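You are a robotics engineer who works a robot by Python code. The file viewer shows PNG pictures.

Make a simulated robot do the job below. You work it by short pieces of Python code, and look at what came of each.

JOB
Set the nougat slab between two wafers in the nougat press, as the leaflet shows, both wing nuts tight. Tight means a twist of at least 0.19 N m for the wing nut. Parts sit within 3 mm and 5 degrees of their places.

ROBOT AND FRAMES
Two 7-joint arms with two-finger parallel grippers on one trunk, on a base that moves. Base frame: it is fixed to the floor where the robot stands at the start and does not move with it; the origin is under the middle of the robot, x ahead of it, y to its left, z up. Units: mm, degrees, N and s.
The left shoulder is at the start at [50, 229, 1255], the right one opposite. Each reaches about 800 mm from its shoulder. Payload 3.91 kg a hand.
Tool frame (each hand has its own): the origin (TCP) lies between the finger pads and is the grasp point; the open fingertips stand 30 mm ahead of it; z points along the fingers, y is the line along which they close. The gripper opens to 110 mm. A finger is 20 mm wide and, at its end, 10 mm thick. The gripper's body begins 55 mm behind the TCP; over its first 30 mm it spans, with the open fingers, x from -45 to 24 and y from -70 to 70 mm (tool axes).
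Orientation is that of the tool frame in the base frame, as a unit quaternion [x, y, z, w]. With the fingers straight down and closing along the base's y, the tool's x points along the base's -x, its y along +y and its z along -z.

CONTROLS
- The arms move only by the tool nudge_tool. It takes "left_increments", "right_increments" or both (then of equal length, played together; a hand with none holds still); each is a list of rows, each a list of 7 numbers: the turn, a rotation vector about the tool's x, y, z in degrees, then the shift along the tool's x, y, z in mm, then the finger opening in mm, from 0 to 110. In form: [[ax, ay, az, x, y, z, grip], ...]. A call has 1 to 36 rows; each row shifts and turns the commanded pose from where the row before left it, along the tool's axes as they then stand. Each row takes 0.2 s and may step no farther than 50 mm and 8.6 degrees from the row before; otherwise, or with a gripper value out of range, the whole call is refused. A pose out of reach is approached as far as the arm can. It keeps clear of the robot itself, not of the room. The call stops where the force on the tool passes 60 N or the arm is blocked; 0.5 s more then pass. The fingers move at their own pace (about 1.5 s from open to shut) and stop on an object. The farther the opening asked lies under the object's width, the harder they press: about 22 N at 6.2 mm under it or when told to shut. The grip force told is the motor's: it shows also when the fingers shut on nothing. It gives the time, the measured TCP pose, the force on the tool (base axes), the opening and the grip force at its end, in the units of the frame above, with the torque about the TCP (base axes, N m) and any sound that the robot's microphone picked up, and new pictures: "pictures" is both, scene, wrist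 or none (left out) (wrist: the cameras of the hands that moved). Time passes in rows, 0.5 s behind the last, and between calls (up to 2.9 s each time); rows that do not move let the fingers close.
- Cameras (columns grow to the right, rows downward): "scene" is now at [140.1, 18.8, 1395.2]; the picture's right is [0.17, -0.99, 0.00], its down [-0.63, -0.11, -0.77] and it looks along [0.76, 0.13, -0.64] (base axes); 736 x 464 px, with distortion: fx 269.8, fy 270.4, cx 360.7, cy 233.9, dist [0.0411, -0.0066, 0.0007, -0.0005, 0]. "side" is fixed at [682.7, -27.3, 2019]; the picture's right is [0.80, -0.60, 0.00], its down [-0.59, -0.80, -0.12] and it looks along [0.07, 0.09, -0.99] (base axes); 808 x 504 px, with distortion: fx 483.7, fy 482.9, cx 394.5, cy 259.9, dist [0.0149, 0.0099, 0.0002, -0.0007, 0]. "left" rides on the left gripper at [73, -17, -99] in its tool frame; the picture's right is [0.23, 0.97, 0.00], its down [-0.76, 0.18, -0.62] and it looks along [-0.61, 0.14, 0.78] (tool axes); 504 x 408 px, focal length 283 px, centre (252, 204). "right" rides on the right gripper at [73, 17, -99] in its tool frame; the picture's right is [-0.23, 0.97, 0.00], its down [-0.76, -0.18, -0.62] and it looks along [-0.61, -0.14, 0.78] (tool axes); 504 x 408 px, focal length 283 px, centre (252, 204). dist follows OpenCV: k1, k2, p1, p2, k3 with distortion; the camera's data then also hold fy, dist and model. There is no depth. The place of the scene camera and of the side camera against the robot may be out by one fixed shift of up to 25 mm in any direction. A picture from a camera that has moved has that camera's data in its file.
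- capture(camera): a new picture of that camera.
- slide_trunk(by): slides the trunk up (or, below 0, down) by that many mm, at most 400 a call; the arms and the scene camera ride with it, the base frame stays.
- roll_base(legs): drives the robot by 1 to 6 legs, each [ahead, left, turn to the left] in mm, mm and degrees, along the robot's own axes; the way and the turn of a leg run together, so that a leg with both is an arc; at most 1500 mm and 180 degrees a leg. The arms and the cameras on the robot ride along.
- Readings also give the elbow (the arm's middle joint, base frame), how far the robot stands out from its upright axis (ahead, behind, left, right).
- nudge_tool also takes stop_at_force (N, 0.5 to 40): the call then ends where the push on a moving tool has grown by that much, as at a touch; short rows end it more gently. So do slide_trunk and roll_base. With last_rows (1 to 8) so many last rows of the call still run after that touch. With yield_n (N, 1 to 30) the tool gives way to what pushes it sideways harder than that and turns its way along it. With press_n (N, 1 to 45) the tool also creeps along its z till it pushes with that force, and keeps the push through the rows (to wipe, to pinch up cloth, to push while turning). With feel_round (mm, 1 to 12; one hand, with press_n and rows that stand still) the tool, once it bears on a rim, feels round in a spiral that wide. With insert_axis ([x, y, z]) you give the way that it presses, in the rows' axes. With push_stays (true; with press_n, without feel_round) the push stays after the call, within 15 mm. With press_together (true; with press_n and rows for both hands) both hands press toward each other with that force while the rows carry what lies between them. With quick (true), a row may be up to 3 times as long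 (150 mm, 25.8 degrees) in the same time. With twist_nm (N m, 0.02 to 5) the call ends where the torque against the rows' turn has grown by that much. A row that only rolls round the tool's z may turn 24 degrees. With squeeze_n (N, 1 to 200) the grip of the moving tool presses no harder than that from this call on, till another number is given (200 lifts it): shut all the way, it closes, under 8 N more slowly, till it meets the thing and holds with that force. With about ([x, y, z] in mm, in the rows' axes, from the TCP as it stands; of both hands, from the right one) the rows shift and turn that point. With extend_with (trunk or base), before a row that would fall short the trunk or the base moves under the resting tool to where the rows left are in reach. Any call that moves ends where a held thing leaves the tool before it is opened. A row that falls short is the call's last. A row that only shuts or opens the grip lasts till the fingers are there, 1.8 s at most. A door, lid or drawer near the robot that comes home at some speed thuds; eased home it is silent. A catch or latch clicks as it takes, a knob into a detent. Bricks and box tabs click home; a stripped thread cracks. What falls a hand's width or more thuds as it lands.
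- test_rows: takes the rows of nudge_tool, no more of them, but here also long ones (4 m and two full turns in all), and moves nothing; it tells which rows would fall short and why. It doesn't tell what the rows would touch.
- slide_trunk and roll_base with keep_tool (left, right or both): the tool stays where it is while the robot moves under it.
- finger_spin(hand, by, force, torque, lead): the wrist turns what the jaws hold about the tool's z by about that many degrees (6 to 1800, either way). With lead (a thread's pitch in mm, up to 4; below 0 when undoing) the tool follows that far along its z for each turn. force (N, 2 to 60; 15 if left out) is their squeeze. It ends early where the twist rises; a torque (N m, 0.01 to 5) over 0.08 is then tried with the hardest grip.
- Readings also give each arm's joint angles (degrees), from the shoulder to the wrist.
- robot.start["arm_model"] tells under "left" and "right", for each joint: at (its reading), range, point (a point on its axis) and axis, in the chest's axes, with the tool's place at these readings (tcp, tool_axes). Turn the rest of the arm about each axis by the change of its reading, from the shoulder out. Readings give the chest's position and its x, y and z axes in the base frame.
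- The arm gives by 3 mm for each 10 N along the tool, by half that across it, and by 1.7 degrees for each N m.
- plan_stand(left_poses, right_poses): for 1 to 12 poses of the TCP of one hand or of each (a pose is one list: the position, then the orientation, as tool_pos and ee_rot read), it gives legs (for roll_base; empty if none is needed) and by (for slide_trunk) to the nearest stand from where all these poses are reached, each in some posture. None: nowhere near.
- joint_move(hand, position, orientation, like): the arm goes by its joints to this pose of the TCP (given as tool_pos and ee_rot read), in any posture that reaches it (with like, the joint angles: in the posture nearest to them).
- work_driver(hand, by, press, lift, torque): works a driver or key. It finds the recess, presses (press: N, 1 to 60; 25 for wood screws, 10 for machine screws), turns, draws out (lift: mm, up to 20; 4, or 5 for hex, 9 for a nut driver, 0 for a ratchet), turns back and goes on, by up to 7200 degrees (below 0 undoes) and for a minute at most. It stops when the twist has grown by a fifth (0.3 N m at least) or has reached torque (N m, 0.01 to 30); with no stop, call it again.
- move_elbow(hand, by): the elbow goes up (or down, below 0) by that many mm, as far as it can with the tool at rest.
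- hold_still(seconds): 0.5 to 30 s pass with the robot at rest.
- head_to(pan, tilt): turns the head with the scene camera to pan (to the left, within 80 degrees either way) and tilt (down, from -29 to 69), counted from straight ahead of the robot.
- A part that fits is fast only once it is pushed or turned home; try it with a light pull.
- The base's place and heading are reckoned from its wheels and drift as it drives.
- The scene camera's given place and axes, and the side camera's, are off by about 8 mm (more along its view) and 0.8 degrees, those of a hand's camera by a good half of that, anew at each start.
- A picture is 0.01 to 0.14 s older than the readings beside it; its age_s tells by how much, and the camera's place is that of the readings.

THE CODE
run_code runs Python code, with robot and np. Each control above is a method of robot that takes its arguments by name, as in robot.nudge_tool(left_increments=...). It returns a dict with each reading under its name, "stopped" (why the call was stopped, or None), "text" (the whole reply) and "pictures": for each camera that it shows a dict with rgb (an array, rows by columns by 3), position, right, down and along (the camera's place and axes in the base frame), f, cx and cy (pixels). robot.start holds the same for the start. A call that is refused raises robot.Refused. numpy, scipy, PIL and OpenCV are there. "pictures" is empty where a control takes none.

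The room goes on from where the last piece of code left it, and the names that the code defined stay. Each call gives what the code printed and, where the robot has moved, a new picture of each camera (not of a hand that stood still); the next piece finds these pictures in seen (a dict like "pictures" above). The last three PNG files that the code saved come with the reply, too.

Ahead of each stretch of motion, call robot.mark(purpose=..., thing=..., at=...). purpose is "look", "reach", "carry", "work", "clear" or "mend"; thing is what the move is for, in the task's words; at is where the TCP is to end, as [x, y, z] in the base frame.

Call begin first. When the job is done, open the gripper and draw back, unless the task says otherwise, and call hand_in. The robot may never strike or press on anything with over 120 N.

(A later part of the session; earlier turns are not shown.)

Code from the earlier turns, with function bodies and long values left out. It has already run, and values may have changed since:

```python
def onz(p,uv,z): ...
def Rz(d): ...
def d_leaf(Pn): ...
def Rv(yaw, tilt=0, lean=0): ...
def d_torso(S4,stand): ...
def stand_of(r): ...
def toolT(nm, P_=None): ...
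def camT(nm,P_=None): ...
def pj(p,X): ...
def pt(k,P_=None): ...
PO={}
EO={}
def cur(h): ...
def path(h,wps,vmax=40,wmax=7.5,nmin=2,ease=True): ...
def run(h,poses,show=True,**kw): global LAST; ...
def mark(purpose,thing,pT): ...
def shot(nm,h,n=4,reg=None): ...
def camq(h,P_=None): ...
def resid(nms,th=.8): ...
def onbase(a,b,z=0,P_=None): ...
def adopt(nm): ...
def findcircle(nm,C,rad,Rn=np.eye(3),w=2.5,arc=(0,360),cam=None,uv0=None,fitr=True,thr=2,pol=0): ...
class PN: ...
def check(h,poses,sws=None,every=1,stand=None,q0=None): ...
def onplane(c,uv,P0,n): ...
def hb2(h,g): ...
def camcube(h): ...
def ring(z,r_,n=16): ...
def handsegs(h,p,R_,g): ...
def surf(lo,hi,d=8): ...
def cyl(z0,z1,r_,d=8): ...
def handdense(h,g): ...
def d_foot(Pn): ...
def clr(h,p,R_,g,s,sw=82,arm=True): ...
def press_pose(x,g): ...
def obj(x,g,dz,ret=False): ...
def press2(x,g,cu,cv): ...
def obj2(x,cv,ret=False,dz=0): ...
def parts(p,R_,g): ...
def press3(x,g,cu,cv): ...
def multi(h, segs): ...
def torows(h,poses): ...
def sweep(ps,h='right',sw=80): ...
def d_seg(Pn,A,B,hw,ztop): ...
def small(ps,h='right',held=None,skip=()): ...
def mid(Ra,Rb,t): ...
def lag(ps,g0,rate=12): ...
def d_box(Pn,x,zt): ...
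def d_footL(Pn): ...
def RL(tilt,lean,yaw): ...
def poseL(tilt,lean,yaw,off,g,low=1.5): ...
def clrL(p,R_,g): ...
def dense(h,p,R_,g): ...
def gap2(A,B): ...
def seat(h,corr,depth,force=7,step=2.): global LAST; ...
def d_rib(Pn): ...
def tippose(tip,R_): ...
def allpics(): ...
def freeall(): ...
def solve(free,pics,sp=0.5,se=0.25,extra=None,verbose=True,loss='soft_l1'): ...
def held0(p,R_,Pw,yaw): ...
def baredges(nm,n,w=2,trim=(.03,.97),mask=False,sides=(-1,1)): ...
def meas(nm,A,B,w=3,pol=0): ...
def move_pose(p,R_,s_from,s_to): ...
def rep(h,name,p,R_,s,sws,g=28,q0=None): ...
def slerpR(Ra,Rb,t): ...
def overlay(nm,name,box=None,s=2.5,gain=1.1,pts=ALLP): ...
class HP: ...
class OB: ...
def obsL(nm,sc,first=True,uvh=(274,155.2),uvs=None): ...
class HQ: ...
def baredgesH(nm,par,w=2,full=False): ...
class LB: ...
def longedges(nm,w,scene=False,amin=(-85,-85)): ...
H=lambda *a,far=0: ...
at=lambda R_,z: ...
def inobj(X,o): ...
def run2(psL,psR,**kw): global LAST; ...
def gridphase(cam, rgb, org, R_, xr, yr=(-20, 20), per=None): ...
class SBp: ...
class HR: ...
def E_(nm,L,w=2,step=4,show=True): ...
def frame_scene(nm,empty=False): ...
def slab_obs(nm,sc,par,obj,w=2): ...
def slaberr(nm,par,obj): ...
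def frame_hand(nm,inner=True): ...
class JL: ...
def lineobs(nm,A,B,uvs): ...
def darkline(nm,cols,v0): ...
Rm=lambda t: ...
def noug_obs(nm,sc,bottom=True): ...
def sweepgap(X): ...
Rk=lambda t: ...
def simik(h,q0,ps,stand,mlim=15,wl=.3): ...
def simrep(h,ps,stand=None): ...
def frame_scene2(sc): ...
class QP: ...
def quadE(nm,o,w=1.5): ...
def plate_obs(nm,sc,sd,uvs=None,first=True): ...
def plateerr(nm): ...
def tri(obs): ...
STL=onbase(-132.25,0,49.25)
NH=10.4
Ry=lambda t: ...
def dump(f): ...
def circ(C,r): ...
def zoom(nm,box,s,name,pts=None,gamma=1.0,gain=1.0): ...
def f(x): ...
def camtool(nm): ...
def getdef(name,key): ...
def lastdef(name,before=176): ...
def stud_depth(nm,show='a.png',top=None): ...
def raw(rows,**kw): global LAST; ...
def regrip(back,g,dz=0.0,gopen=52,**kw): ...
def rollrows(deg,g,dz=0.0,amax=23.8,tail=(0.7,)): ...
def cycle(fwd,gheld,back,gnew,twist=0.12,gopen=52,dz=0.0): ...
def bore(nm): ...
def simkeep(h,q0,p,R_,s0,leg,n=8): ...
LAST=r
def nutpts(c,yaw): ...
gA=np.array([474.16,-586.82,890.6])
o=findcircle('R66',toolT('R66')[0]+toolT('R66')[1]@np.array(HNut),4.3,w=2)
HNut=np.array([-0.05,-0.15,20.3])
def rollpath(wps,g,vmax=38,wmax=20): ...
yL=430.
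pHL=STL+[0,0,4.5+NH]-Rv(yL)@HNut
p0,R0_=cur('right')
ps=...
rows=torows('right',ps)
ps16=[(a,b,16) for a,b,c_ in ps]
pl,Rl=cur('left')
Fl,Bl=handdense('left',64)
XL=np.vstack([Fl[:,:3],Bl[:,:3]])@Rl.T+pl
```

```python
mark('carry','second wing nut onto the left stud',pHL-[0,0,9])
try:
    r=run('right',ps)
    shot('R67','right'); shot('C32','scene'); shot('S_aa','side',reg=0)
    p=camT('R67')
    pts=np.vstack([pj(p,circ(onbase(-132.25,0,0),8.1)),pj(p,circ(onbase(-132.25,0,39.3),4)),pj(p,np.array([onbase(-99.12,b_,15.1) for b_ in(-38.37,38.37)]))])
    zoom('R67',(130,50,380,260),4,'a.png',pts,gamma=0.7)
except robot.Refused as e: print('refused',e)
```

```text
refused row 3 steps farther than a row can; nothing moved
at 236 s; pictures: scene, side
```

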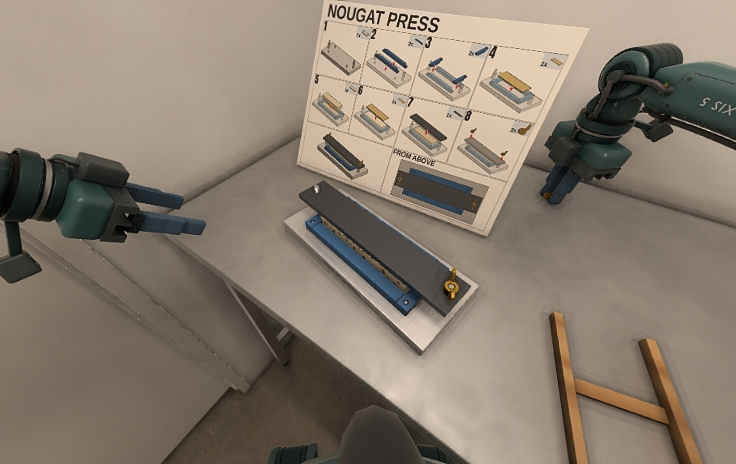

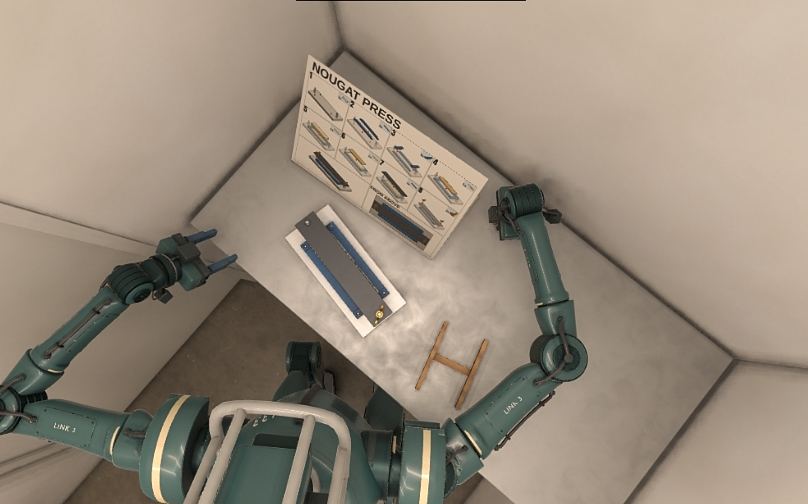

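```python
from scipy.interpolate import PchipInterpolator
yL=408.; pHL=STL+[0,0,4.5+NH]-Rv(yL)@HNut
p0,R0_=cur('right'); y0=np.degrees(np.arctan2(-R0_[1,0],-R0_[0,0]))
N=35
w_=np.ones(N); w_[0]=.25;w_[1]=.65;w_[-1]=.35;w_[-2]=.75
Y_=y0+np.cumsum(w_)/w_.sum()*(yL-y0)
K_=[0,1,2,7,14,25,32,35]
Pw=np.array([p0,p0+[-1,-1,9],p0+[-8,-4,26],[362.,-612,960],[243.,-545,986],[193.,-360,985],pHL+[2,-19,9],pHL])
fp=PchipInterpolator(K_,Pw)
ps=[(fp(i+1),Rz(Y_[i]-y0)@R0_,0) for i in range(N)]
rows=torows('right',ps); print(np.round([np.linalg.norm(q[3:6]) for q in rows]),np.round([q[2] for q in rows],1))
ps16=[(a,b,16) for a,b,c_ in ps]
sweep(ps16); Q_=simrep('right',ps16); check('right',ps16)
print(robot.test_rows(right_increments=rows)['text'][:300])
```

```text
[ 9. 19. 19. 24. 26. 26. 22. 20. 22. 23. 22. 21. 19. 16. 15. 16. 17. 18. 19. 19. 19. 19. 18. 17. 16. 15. 15. 15. 14. 13. 12. 10.  8.  7.  6.] [-2.1 -5.4 -8.3 -8.3 -8.3 -8.3 -8.3 -8.3 -8.3 -8.3 -8.3 -8.3 -8.3 -8.3 -8.3 -8.3 -8.3 -8.3 -8.3 -8.3 -8.3 -8.3 -8.3 -8.3 -8.3 -8.3 -8.3 -8.3 -8.3 -8.3 -8.3
 -8.3 -8.3 -6.2 -2.9]
{'rib': (-144, 8), 'wall': (32, 1), 'card': (34, 4), 'table': (95, 0), 'ftab': (10, 0), 'reach': (51, 34), 'forearm': (68, 0), 'elbowtab': (139, 0)}
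[(88, 306), (87, 299), (86, 287), (86, 271), (86, 255), (85, 243), (85, 234), (85, 231), (85, 233), (85, 238), (85, 248), (85, 260), (85, 273), (85, 287), (85, 301), (85, 318), (85, 336), (85, 354), (85, 374), (85, 378), (85, 378), (85, 378), (85, 378), (86, 378), (86, 378), (86, 378), (86, 378), (86, 378), (86, 378), (86, 378), (86, 378), (86, 378), (86, 378), (86, 378), (86, 378)] [  93.   -5.  -84.   59.  -90.   97. -129.] margin 15.0
 sw 88.0 rows 35 margin (16, 6) D 551 qend [  93.   -5.  -84.   59.  -90.   97. -129.] {'fing.table': (10, 0), 'body.leaf': (33, 4), 'body.back': (34, 0)}
every row is in reach
at 236 s; pictures: scene, side
```

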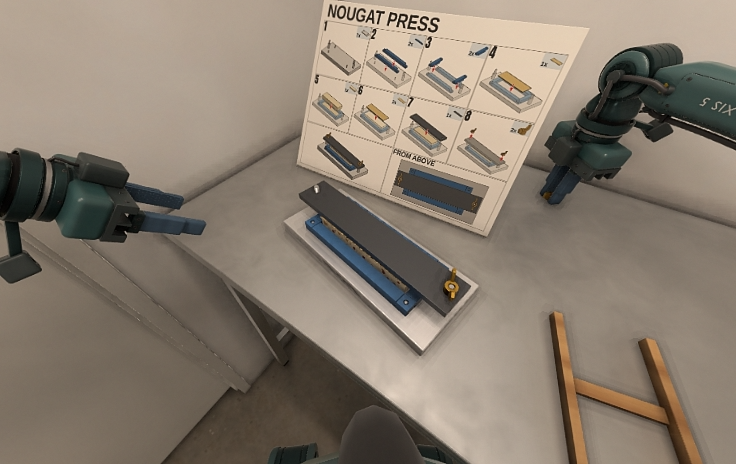

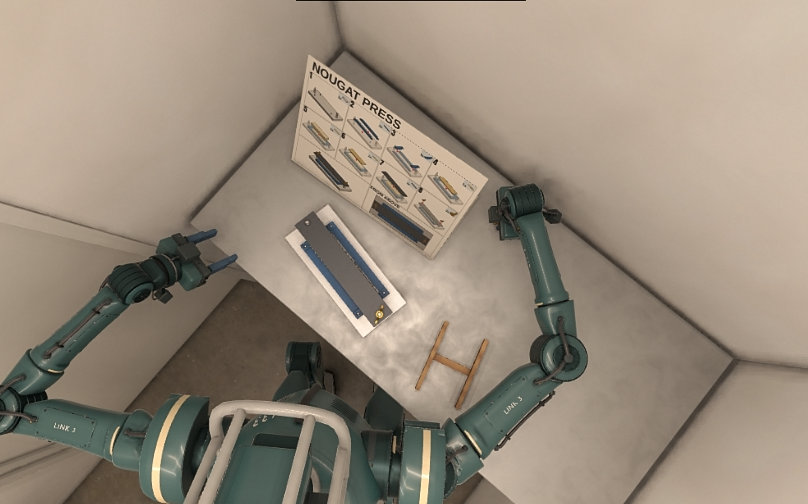

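```python
mark('carry','second wing nut onto the left stud',pHL-[0,0,9])
r=run('right',ps)
shot('R67','right'); shot('C32','scene'); shot('S_aa','side',reg=0)
p=camT('R67')
pts=np.vstack([pj(p,circ(onbase(-132.25,0,0),8.1)),pj(p,circ(onbase(-132.25,0,39.3),4)),pj(p,np.array([onbase(-99.12,b_,15.1) for b_ in(-38.37,38.37)]))])
zoom('R67',(130,50,380,260),4,'a.png',pts,gamma=0.7)
```

```text
t 243.6 stopped None stand [-193.5 -601.    34.9 1102.3]
right tcpT [ 179.3 -247.2  964.6] q [93.2, -5.2, -84.0, 58.0, -90.4, 96.5, -129.8] elbowT [ 202. -545. 1121.] open 14.8 gf 22.2 F [-0.2, -0.1, 0.2] M [0.0, 0.01, 0.01]
["right joints allow a turn about the tool's z of: [300.0, -40.0]", 'stops so far: 1']
   err [ 2.6  1.9 -1.9] [-0.08 -0.14 -0.04] swivel 87.0
at 244 s; pictures: scene, right, side, a.png
```

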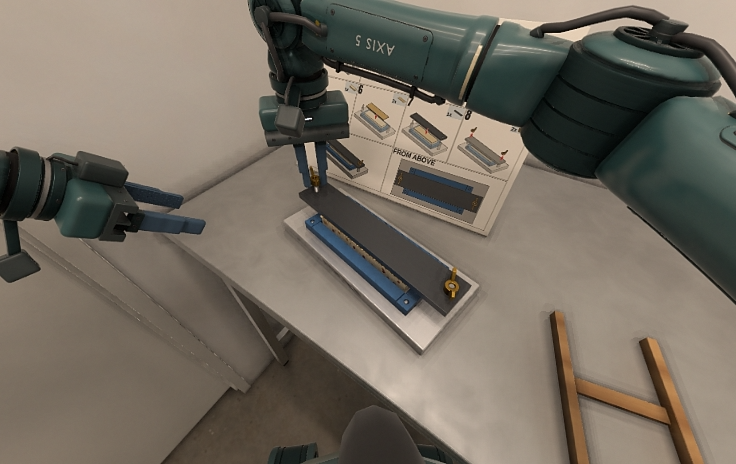

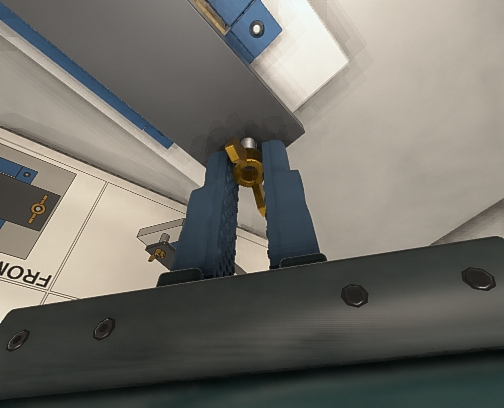

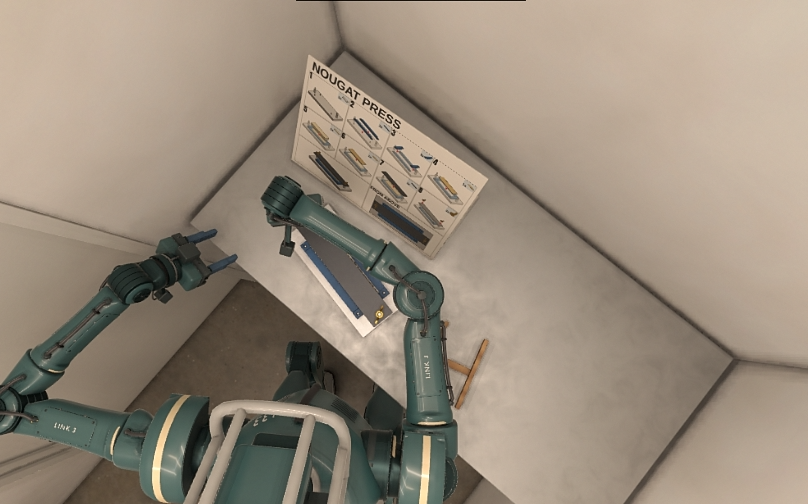

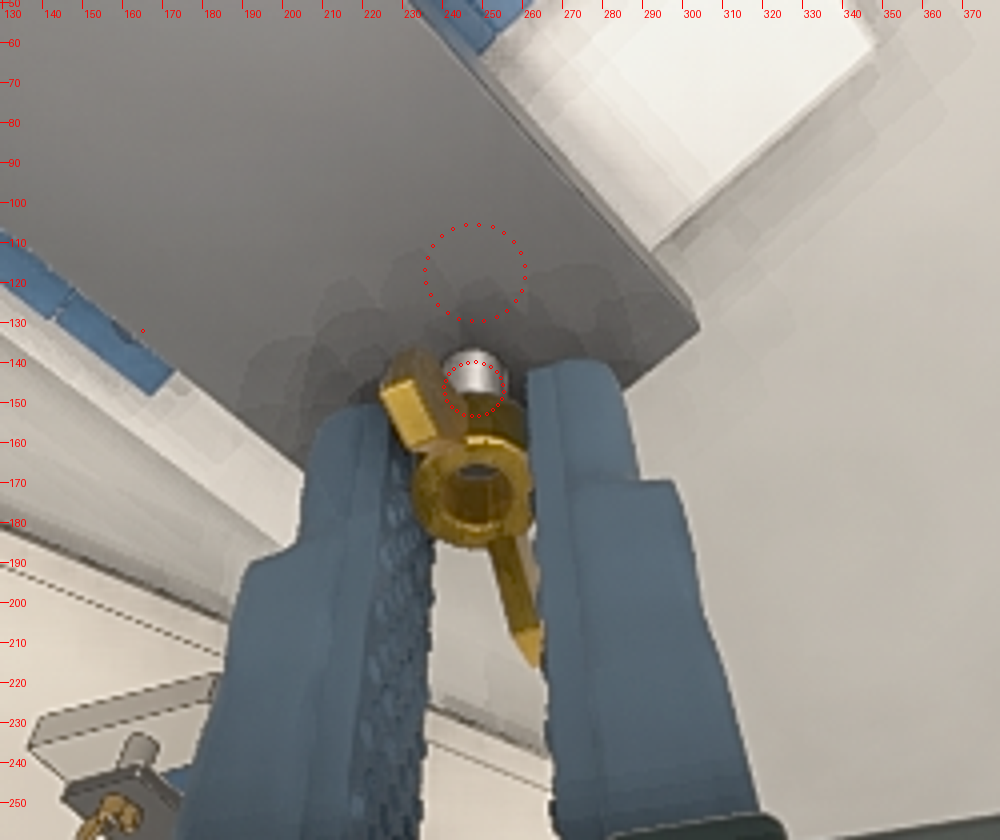

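```python
p=camT('R67')
print(pj(p,onbase(-99.12,-38.37,15.1)),findcircle('R67',onbase(-99.12,-38.37,15.1),2.0,uv0=(257.5,29.5)))
print('NL',pj(p,pt('NL')))
zoom('R67',(225,0,360,100),7,'a.png',np.vstack([pj(p,circ(onbase(-99.12,-38.37,15.1),2.0)),pj(p,pt('NL')),pj(p,np.array([onbase(-108.4,-47,15.35),onbase(-89.9,-47,15.35)]))]),gamma=1)
zoom('R67',(222,122,278,190),13,'b.png',np.vstack([pj(p,circ(onbase(-132.25,0,39.3),4))]),gamma=0.7)
c=camT('C32'); pT,Rt=toolT('R67'); top=pT+Rt@HNut
zoom('C32',(298,165,335,200),22,'c.png',np.vstack([pj(c,STL),pj(c,STL-[0,0,10]),pj(c,top),pj(c,top-[0,0,NH])]),gamma=0.7)
print(pT,top-STL)
```

```text
[[257.2   31.05]] ((np.float64(256.15), np.float64(28.52)), np.float64(1.69), 0.09, 48)
NL [[349.    63.49]]
[ 177.95 -247.56  964.93] [ 1.28  1.57 13.33]
at 244 s; pictures: a.png, b.png, c.png
```

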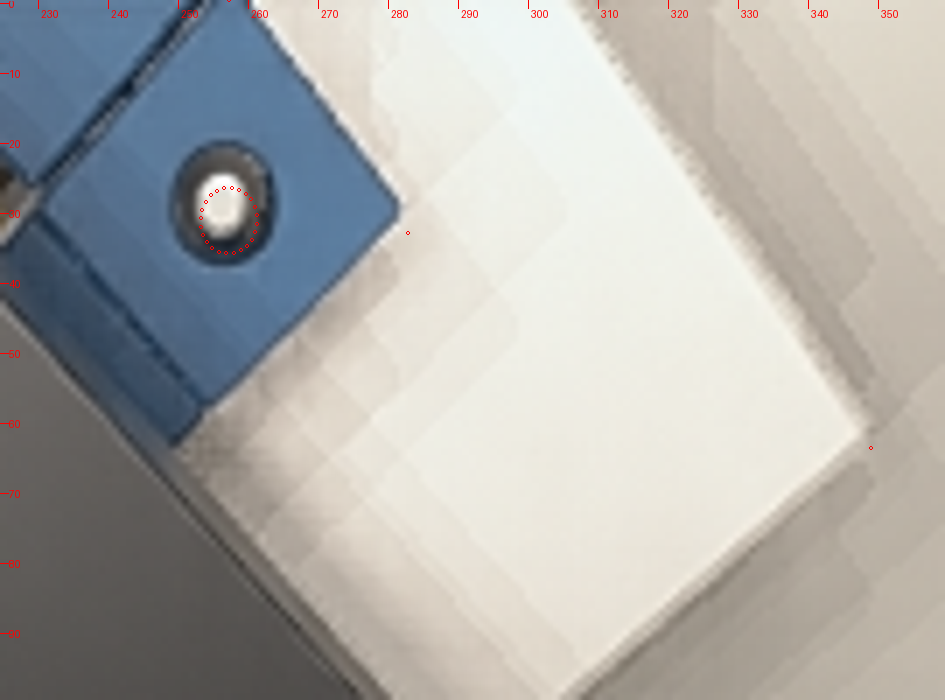

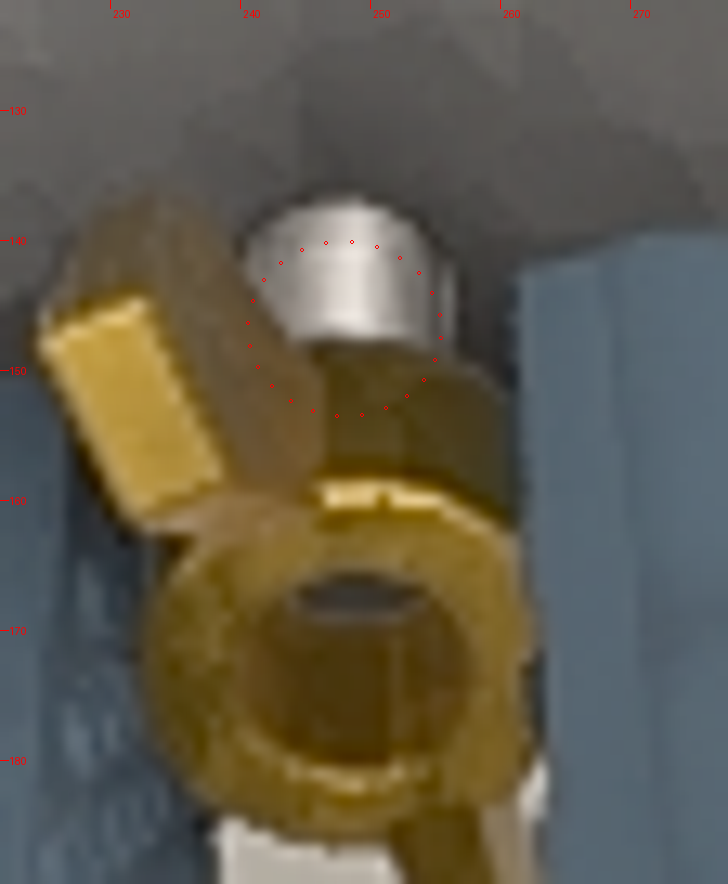

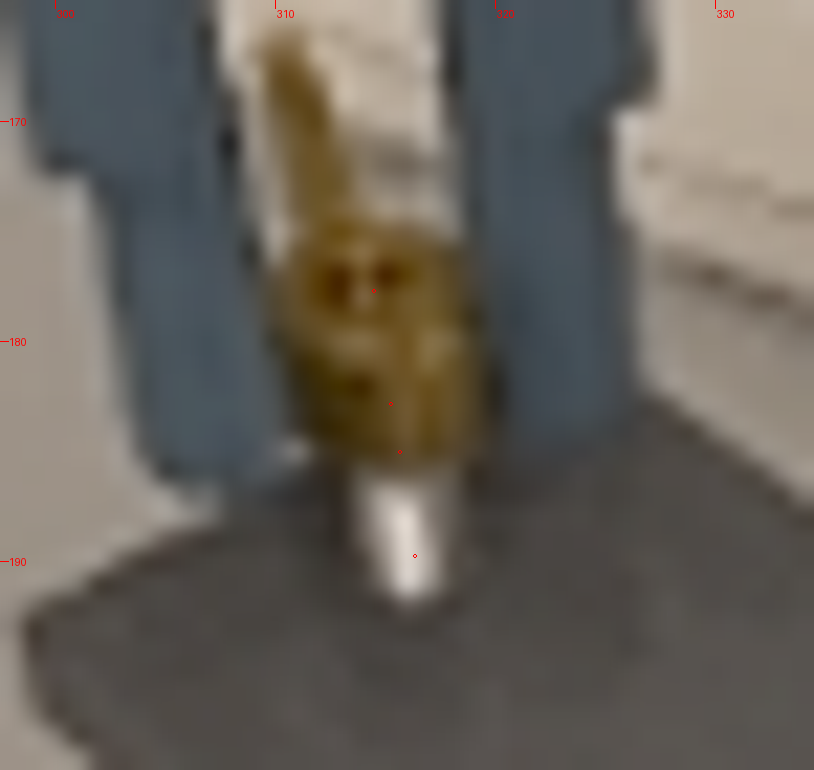

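```python
PO['R67']={PN(-1,-1,1):(256.3,28.6),'NL':(348.6,61.2)}
EO['R67']=E_('R67',[(LB(1,-80,1,1),LB(1,-20,1,1)),(OB(-149.05,-55,0),OB(-149.05,-38,0))],w=4,step=3)
solve(['n_R67'],['R67'],verbose=['n_R67'],sp=0.35); resid(['R67'],th=0.1)
pT,Rt=toolT('R67'); p=camT('R67')
o=findcircle('R67',pT+Rt@HNut,4.3,w=2); print(o,onz(camq('right'),o[0],20.3))
bot=pT+Rt@(HNut+[0,0,NH]); print(pT,'corr',STL-bot)
print('stud flank centre pred',pj(p,STL-[0,0,8]),'rim r5 pred',pj(p,circ(STL-[0,0,9.95],5))[:,1].min())
print('near pin / far pin pred',pj(p,onbase(-99.12,38.37,15.35)))
zoom('R67',(120,100,190,160),12,'a.png',pj(p,circ(onbase(-99.12,38.37,15.35),3.5)),gamma=0.8)
g=p['rgb'].astype(float).mean(2); print(np.round(g[143:147,236:260].mean(0)))
```

```text
R67 [42, 10]
cost 6.0 n 62
n_R67 [ 0.46  0.81 -0.25 -0.01 -0.01 -0.  ] +- [0.22 0.2  0.35 0.06 0.06 0.06]
R67 {PN(-1, -1, 1): [0.6, 0.3], 'NL': [0.6, 0.7]} [-0.02, 0.14]
((np.float64(248.9), np.float64(173.18)), np.float64(4.3), 0.09, 43) [ 0.21 -0.08 20.3 ]
[ 178.6  -246.9   964.69] corr [-1.96 -2.21 -2.69]
stud flank centre pred [[247.66 147.33]] rim r5 pred 136.98377853658997
near pin / far pin pred [[164.49 131.09]]
[ 52.  52.  50.  47.  45.  51.  68.  88. 103. 124. 147. 184. 205. 212. 177. 145. 108.  79.  73.  47.  68.  24.  29.  29.]
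at 244 s; pictures: a.png
```

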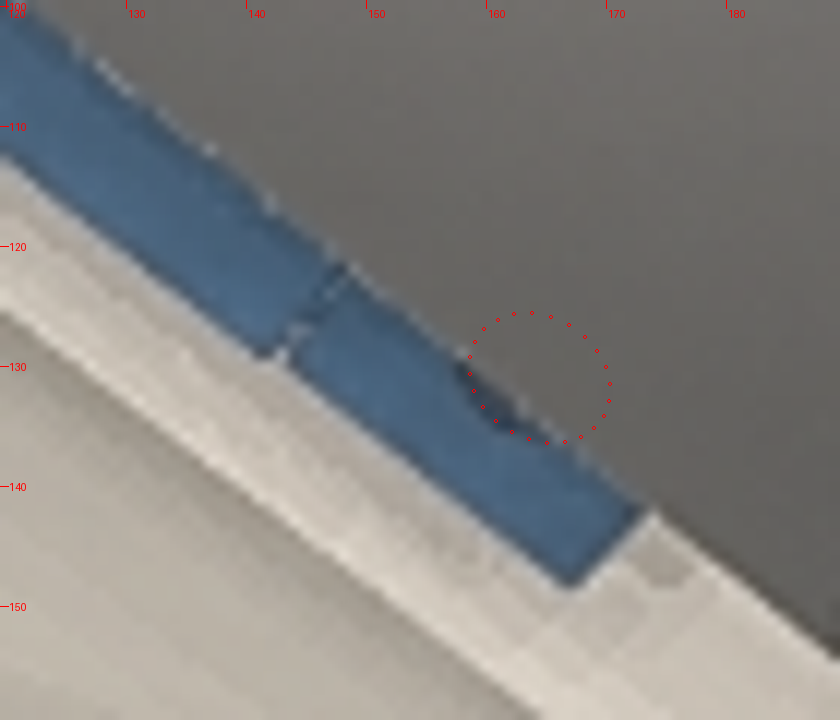

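```python
HNut=np.array([0.1,-0.1,20.5])
adopt('R67'); pT,Rt=cur('right')
Rg_=Rv(np.degrees(np.arctan2(-Rt[1,0],-Rt[0,0])))
tgt=STL-Rg_@(HNut+[0,0,NH]); print(tgt-pT)
mark('carry','second wing nut onto the left stud',tgt-[0,0,4.5])
xy=np.array([tgt[0],tgt[1],pT[2]])
ps=[((pT+xy)/2,Rg_,0),(xy,Rg_,0),(xy-[0,0,0.7],Rg_,0)]+[(xy-[0,0,0.7+1.3*(i+1)],Rg_,0) for i in range(9)]
r=run('right',ps,stop_at_force=3)
shot('R68','right'); print(toolT('R68')[0])
zoom('R68',(215,125,285,195),10,'a.png',None,gamma=0.7)
```

```text
adopt shift [ 1.9   2.25 -1.81] [-0.07 -0.11  0.04]
[-1.76 -2.17 -2.49]
t 246.2 stopped stopped in row 11 (right hand): the force on the tool changed by as much as was asked; the commanded pose now lies on the row's line, as far along as the tool got stand [-193.5 -601.1   34.9 1102.3]
right tcpT [ 176.7 -251.4  958.5] q [92.5, -4.5, -84.4, 59.6, -90.8, 95.9, -128.8] elbowT [ 204. -547. 1118.] open 14.4 gf 21.6 F [0.4, 0.0, 0.4] M [0.03, -0.02, -0.04]
["right joints allow a turn about the tool's z of: [300.0, -40.0]", 'stops so far: 1', "stopped in row 11 (right hand): the force on the tool changed by as much as was asked; the commanded pose now lies on the row's line, as far along as the tool got"]
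   err [-0.1 -2.3  6.2] [ 0.03 -0.11  0.02] swivel 87.0
[ 175.95 -250.97  957.89]
at 246 s; pictures: scene, right, side, a.png
```

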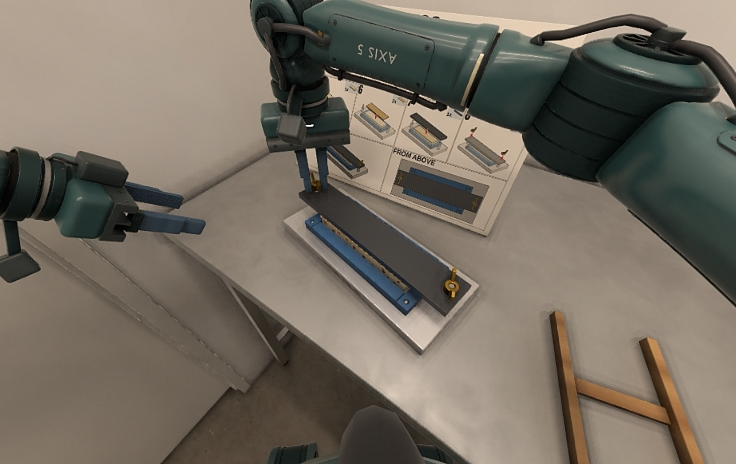

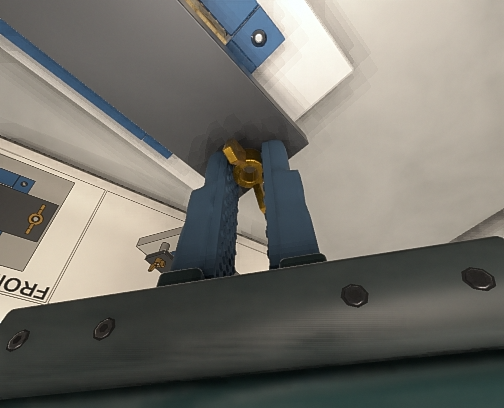

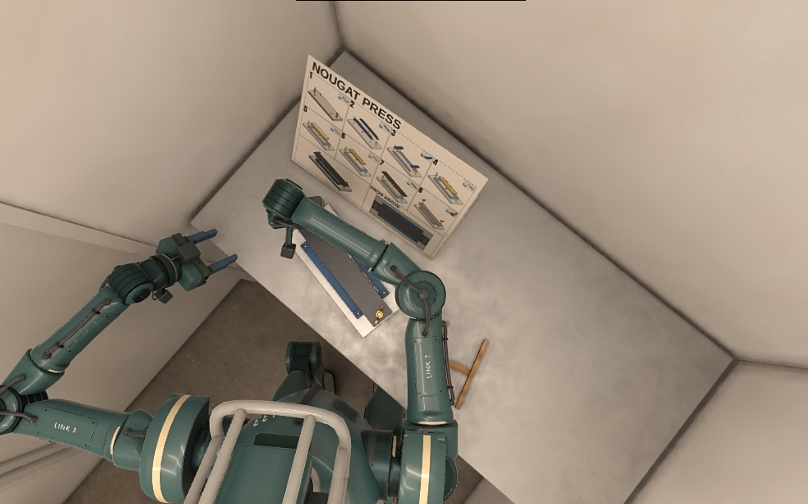

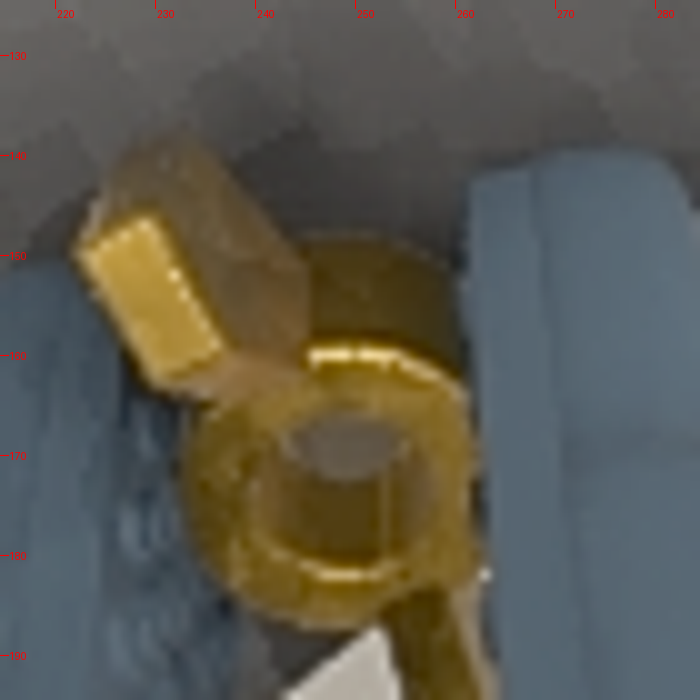

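```python
pT,RT_=cur('right')
mark('work','screw the second wing nut down the left stud',pT+np.array([0,0,-5]))
rows=[[0,0,a,0,0,0,0] for a in [8,16]+[23.5]*10+[14,7]]; print(sum(q[2] for q in rows))
r=raw(rows,press_n=4,twist_nm=0.12)
shot('R69','right'); bore('R68'); bore('R69')
def wingang(nm,near,far):
    c=camq('right'); a=onz(c,near,HNut[2]-9.1).ravel(); b=onz(c,far,HNut[2]-9.1).ravel(); d=a-b
    return np.degrees(np.arctan2(d[1],d[0])),(a+b)/2
zoom('R69',(205,125,295,225),8,'a.png',None,gamma=0.7)
```

```text
280.0
t 249.8 stop None | T [ 178.2 -251.6  955.9] j7 151.6 open 14.1 gf 21.8 F [1.3, 0.3, 2.1] M [-0.02, 0.0, 0.02] []
R68 ((np.float64(249.19), np.float64(173.58)), np.float64(4.38), 0.2, 45) [39. 42. 42. 42. 38. 12.  8.  6.  6.  6.  6.  4.  0.  6. 81.  4.]
R69 ((np.float64(249.19), np.float64(174.98)), np.float64(4.35), 0.14, 44) [40. 50. 51. 50. 50. 50. 50. 18.  7.  6.  6.  6.  4.  0.  0. 43.]
at 250 s; pictures: scene, right, side, a.png
```

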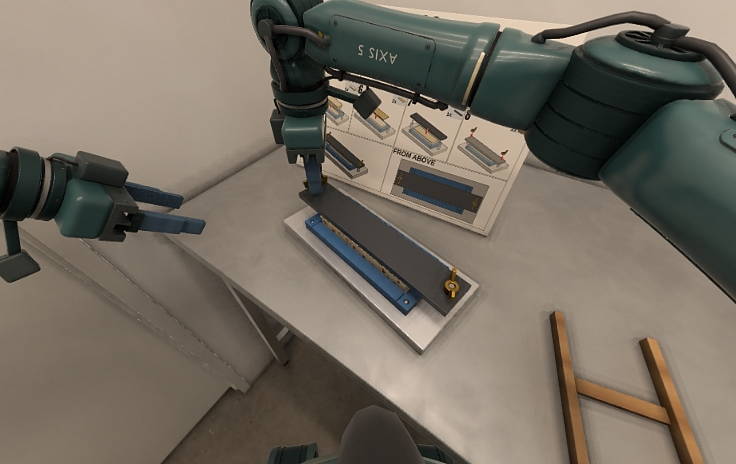

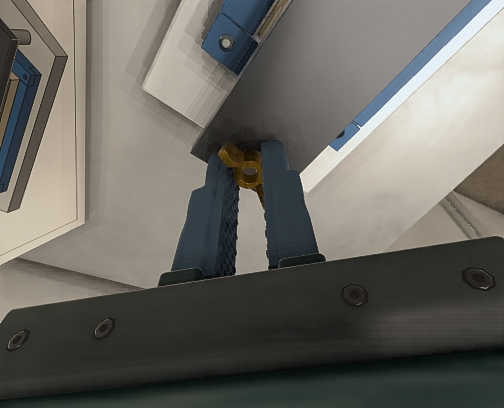

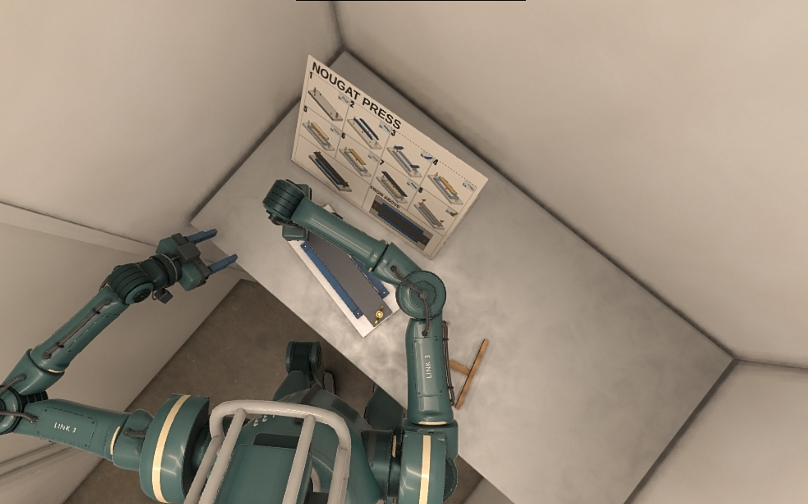

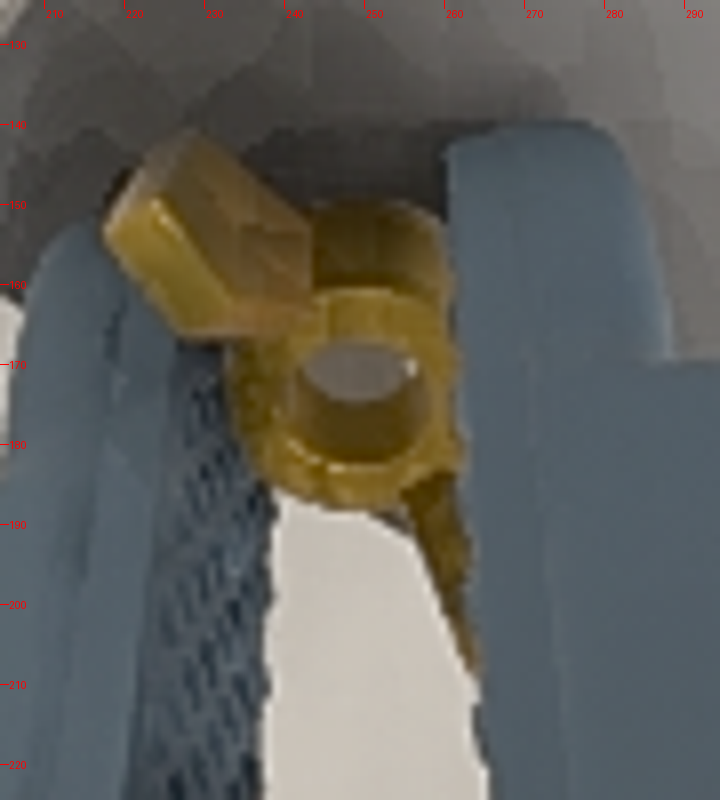

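```python
r=regrip(292,37,dz=-2.0)
shot('R70','right'); bore('R70')
zoom('R70',(190,110,310,230),6,'a.png',None,gamma=0.7)
if not r['stopped'] and 40<r['right_opening']<42.5:
    r=cycle(293,37,271,0)
    shot('R71','right'); bore('R71')
    zoom('R71',(190,110,310,230),6,'b.png',None,gamma=0.7)
```

```text
t 254.2 stop None | T [ 177.7 -252.1  957.5] j7 -140.4 open 41.0 gf 15.8 F [0.3, 0.9, 0.2] M [0.04, 0.03, -0.02] []
R70 ((np.float64(249.58), np.float64(174.21)), np.float64(4.25), 0.08, 48) [48. 58. 60. 59. 58. 58. 28.  9.  5.  5. 10.  6.  0.  0. 76. 28.]
t 261.1 stop None | T [ 176.5 -251.1  956.1] j7 -118.6 open 15.1 gf 21.8 F [-2.1, 0.5, -0.3] M [0.03, 0.03, 0.01] []
R71 ((np.float64(249.68), np.float64(173.86)), np.float64(4.25), 0.1, 41) [54. 58. 55. 58. 57. 55. 56. 27. 10.  8.  7.  5.  0.  5. 79.  4.]
at 261 s; pictures: scene, right, side, a.png, b.png
```

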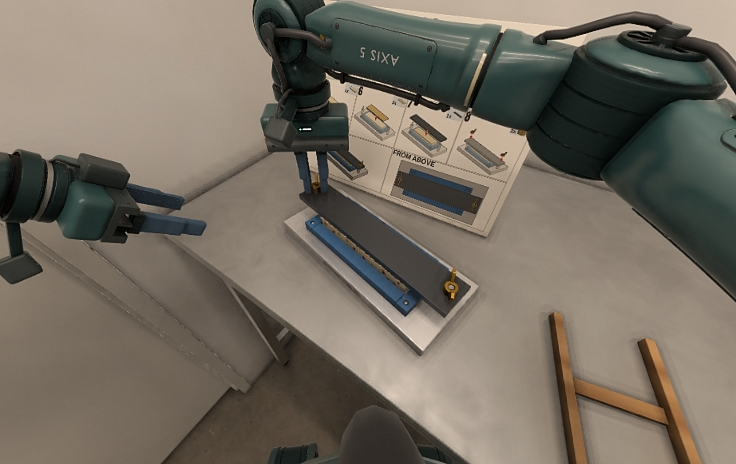

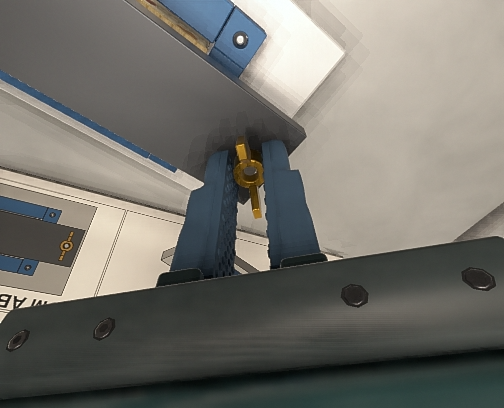

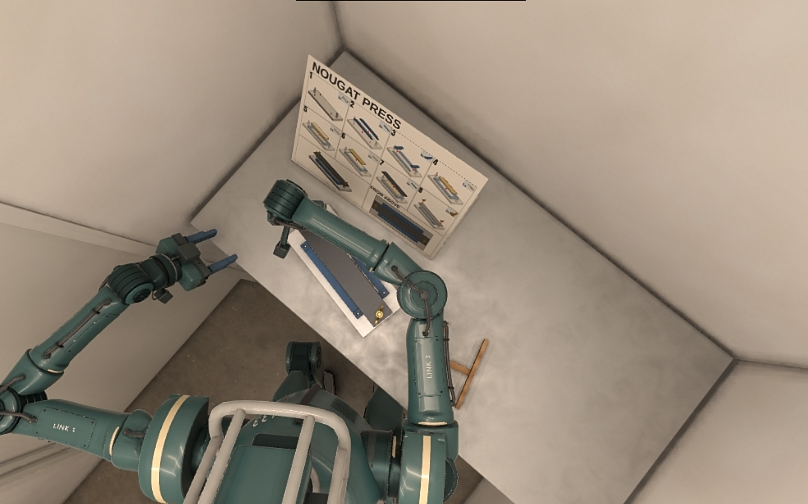

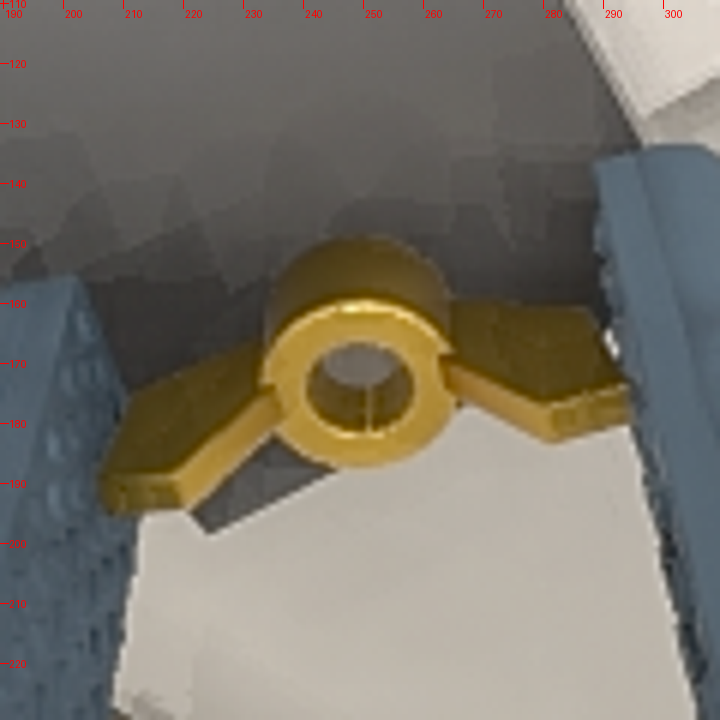

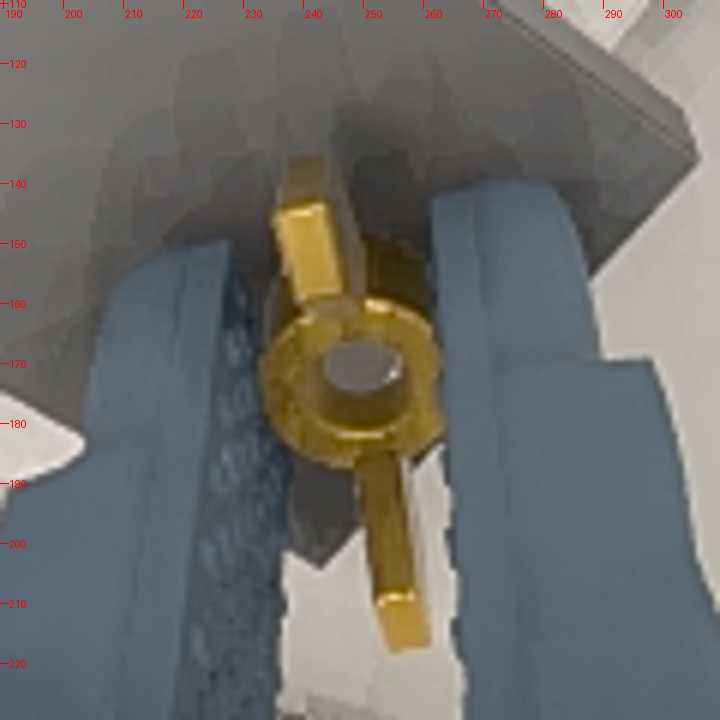

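```python
r=cycle(270,0,269,37,dz=-0.3)
shot('R72','right'); bore('R72')
zoom('R72',(190,110,310,230),6,'a.png',None,gamma=0.7)
if not r['stopped'] and 40<r['right_opening']<42.5:
    r=cycle(270,37,271,0)
    shot('R73','right'); bore('R73')
    zoom('R73',(190,110,310,230),6,'b.png',None,gamma=0.7)
```

```text
t 267.8 stop None | T [ 176.5 -251.1  954. ] j7 -117.7 open 41.2 gf 12.8 F [-1.2, 0.8, 0.0] M [0.0, 0.01, -0.03] []
R72 ((np.float64(249.39), np.float64(174.25)), np.float64(4.32), 0.09, 48) [ 98. 100.  88.  81.  76.  76.  79.  81.  74.  16.  10.   7.   1.   0.  61.  48.]
t 274.7 stop None | T [ 176.8 -250.9  955.1] j7 -118.5 open 14.8 gf 22.7 F [-0.9, 0.4, 0.2] M [0.08, 0.07, 0.02] []
R73 ((np.float64(249.84), np.float64(174.63)), np.float64(4.01), 0.16, 41) [70. 67. 64. 68. 66. 65. 65. 68. 70. 58. 12.  4.  0.  0. 71. 17.]
at 275 s; pictures: scene, side, a.png, b.png
```

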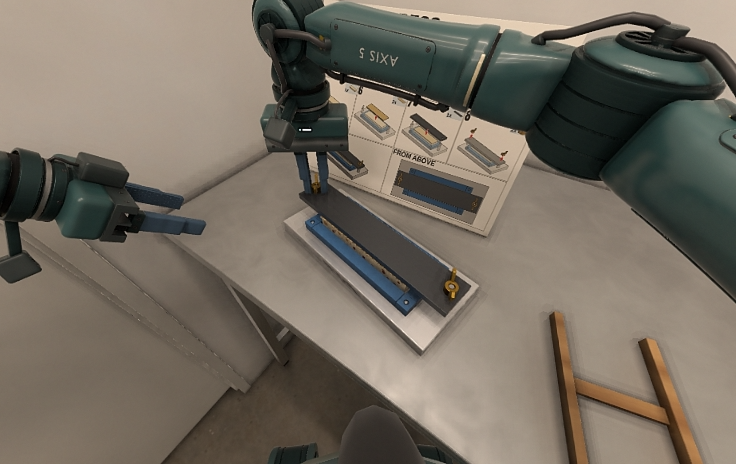

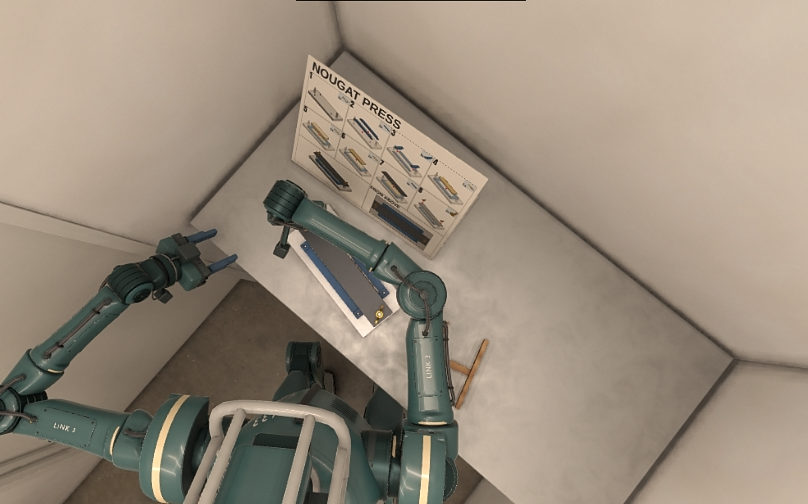

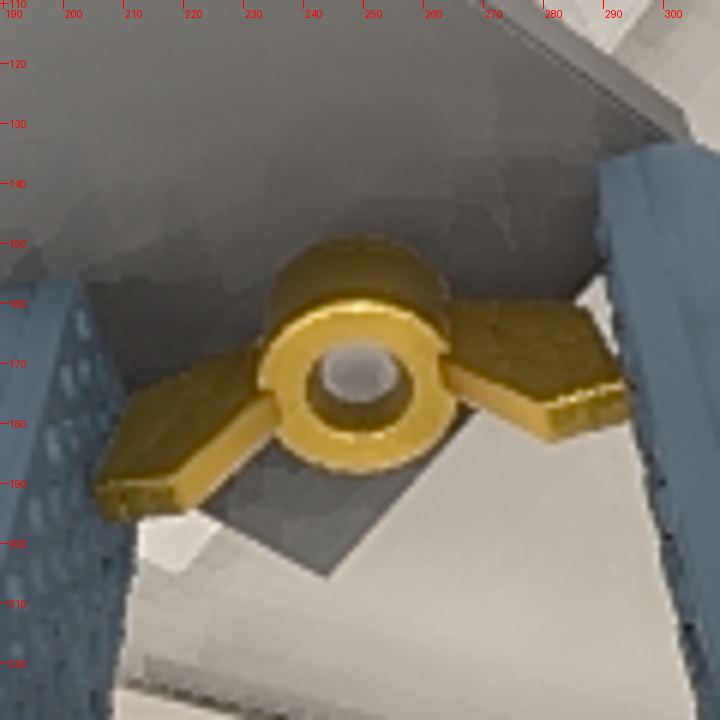

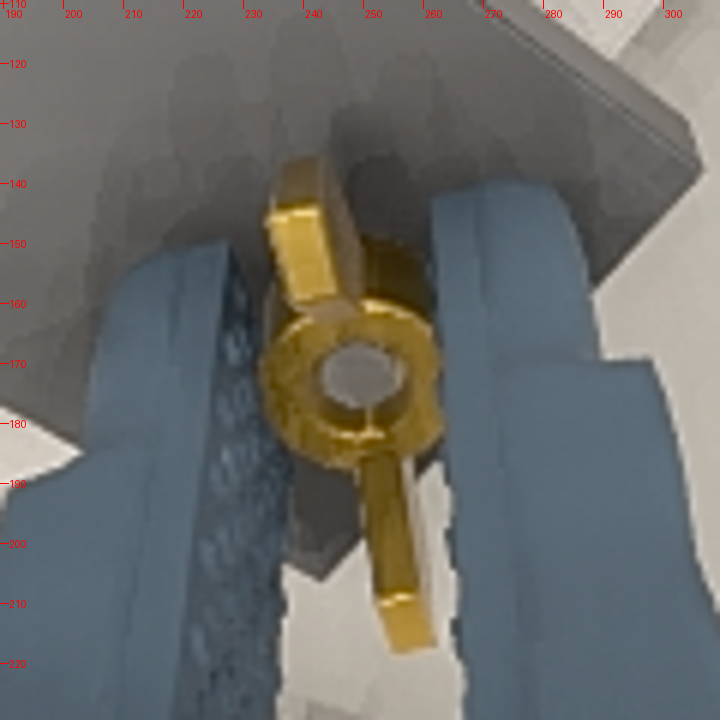

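```python
r=cycle(272,0,182,0,dz=-0.8)
shot('R74','right'); bore('R74')
zoom('R74',(190,110,310,230),6,'a.png',None,gamma=0.7)
```

```text
t 281.2 stop None | T [ 177.3 -250.9  953.5] j7 -28.7 open 14.8 gf 21.6 F [1.5, 2.0, 0.3] M [0.06, 0.07, 0.03] []
R74 ((np.float64(249.29), np.float64(173.51)), np.float64(3.94), 0.07, 36) [57. 61. 61. 60. 64. 68. 72. 74. 79. 27.  8.  0.  2. 52. 16. 24.]
at 281 s; pictures: scene, right, side, a.png
```

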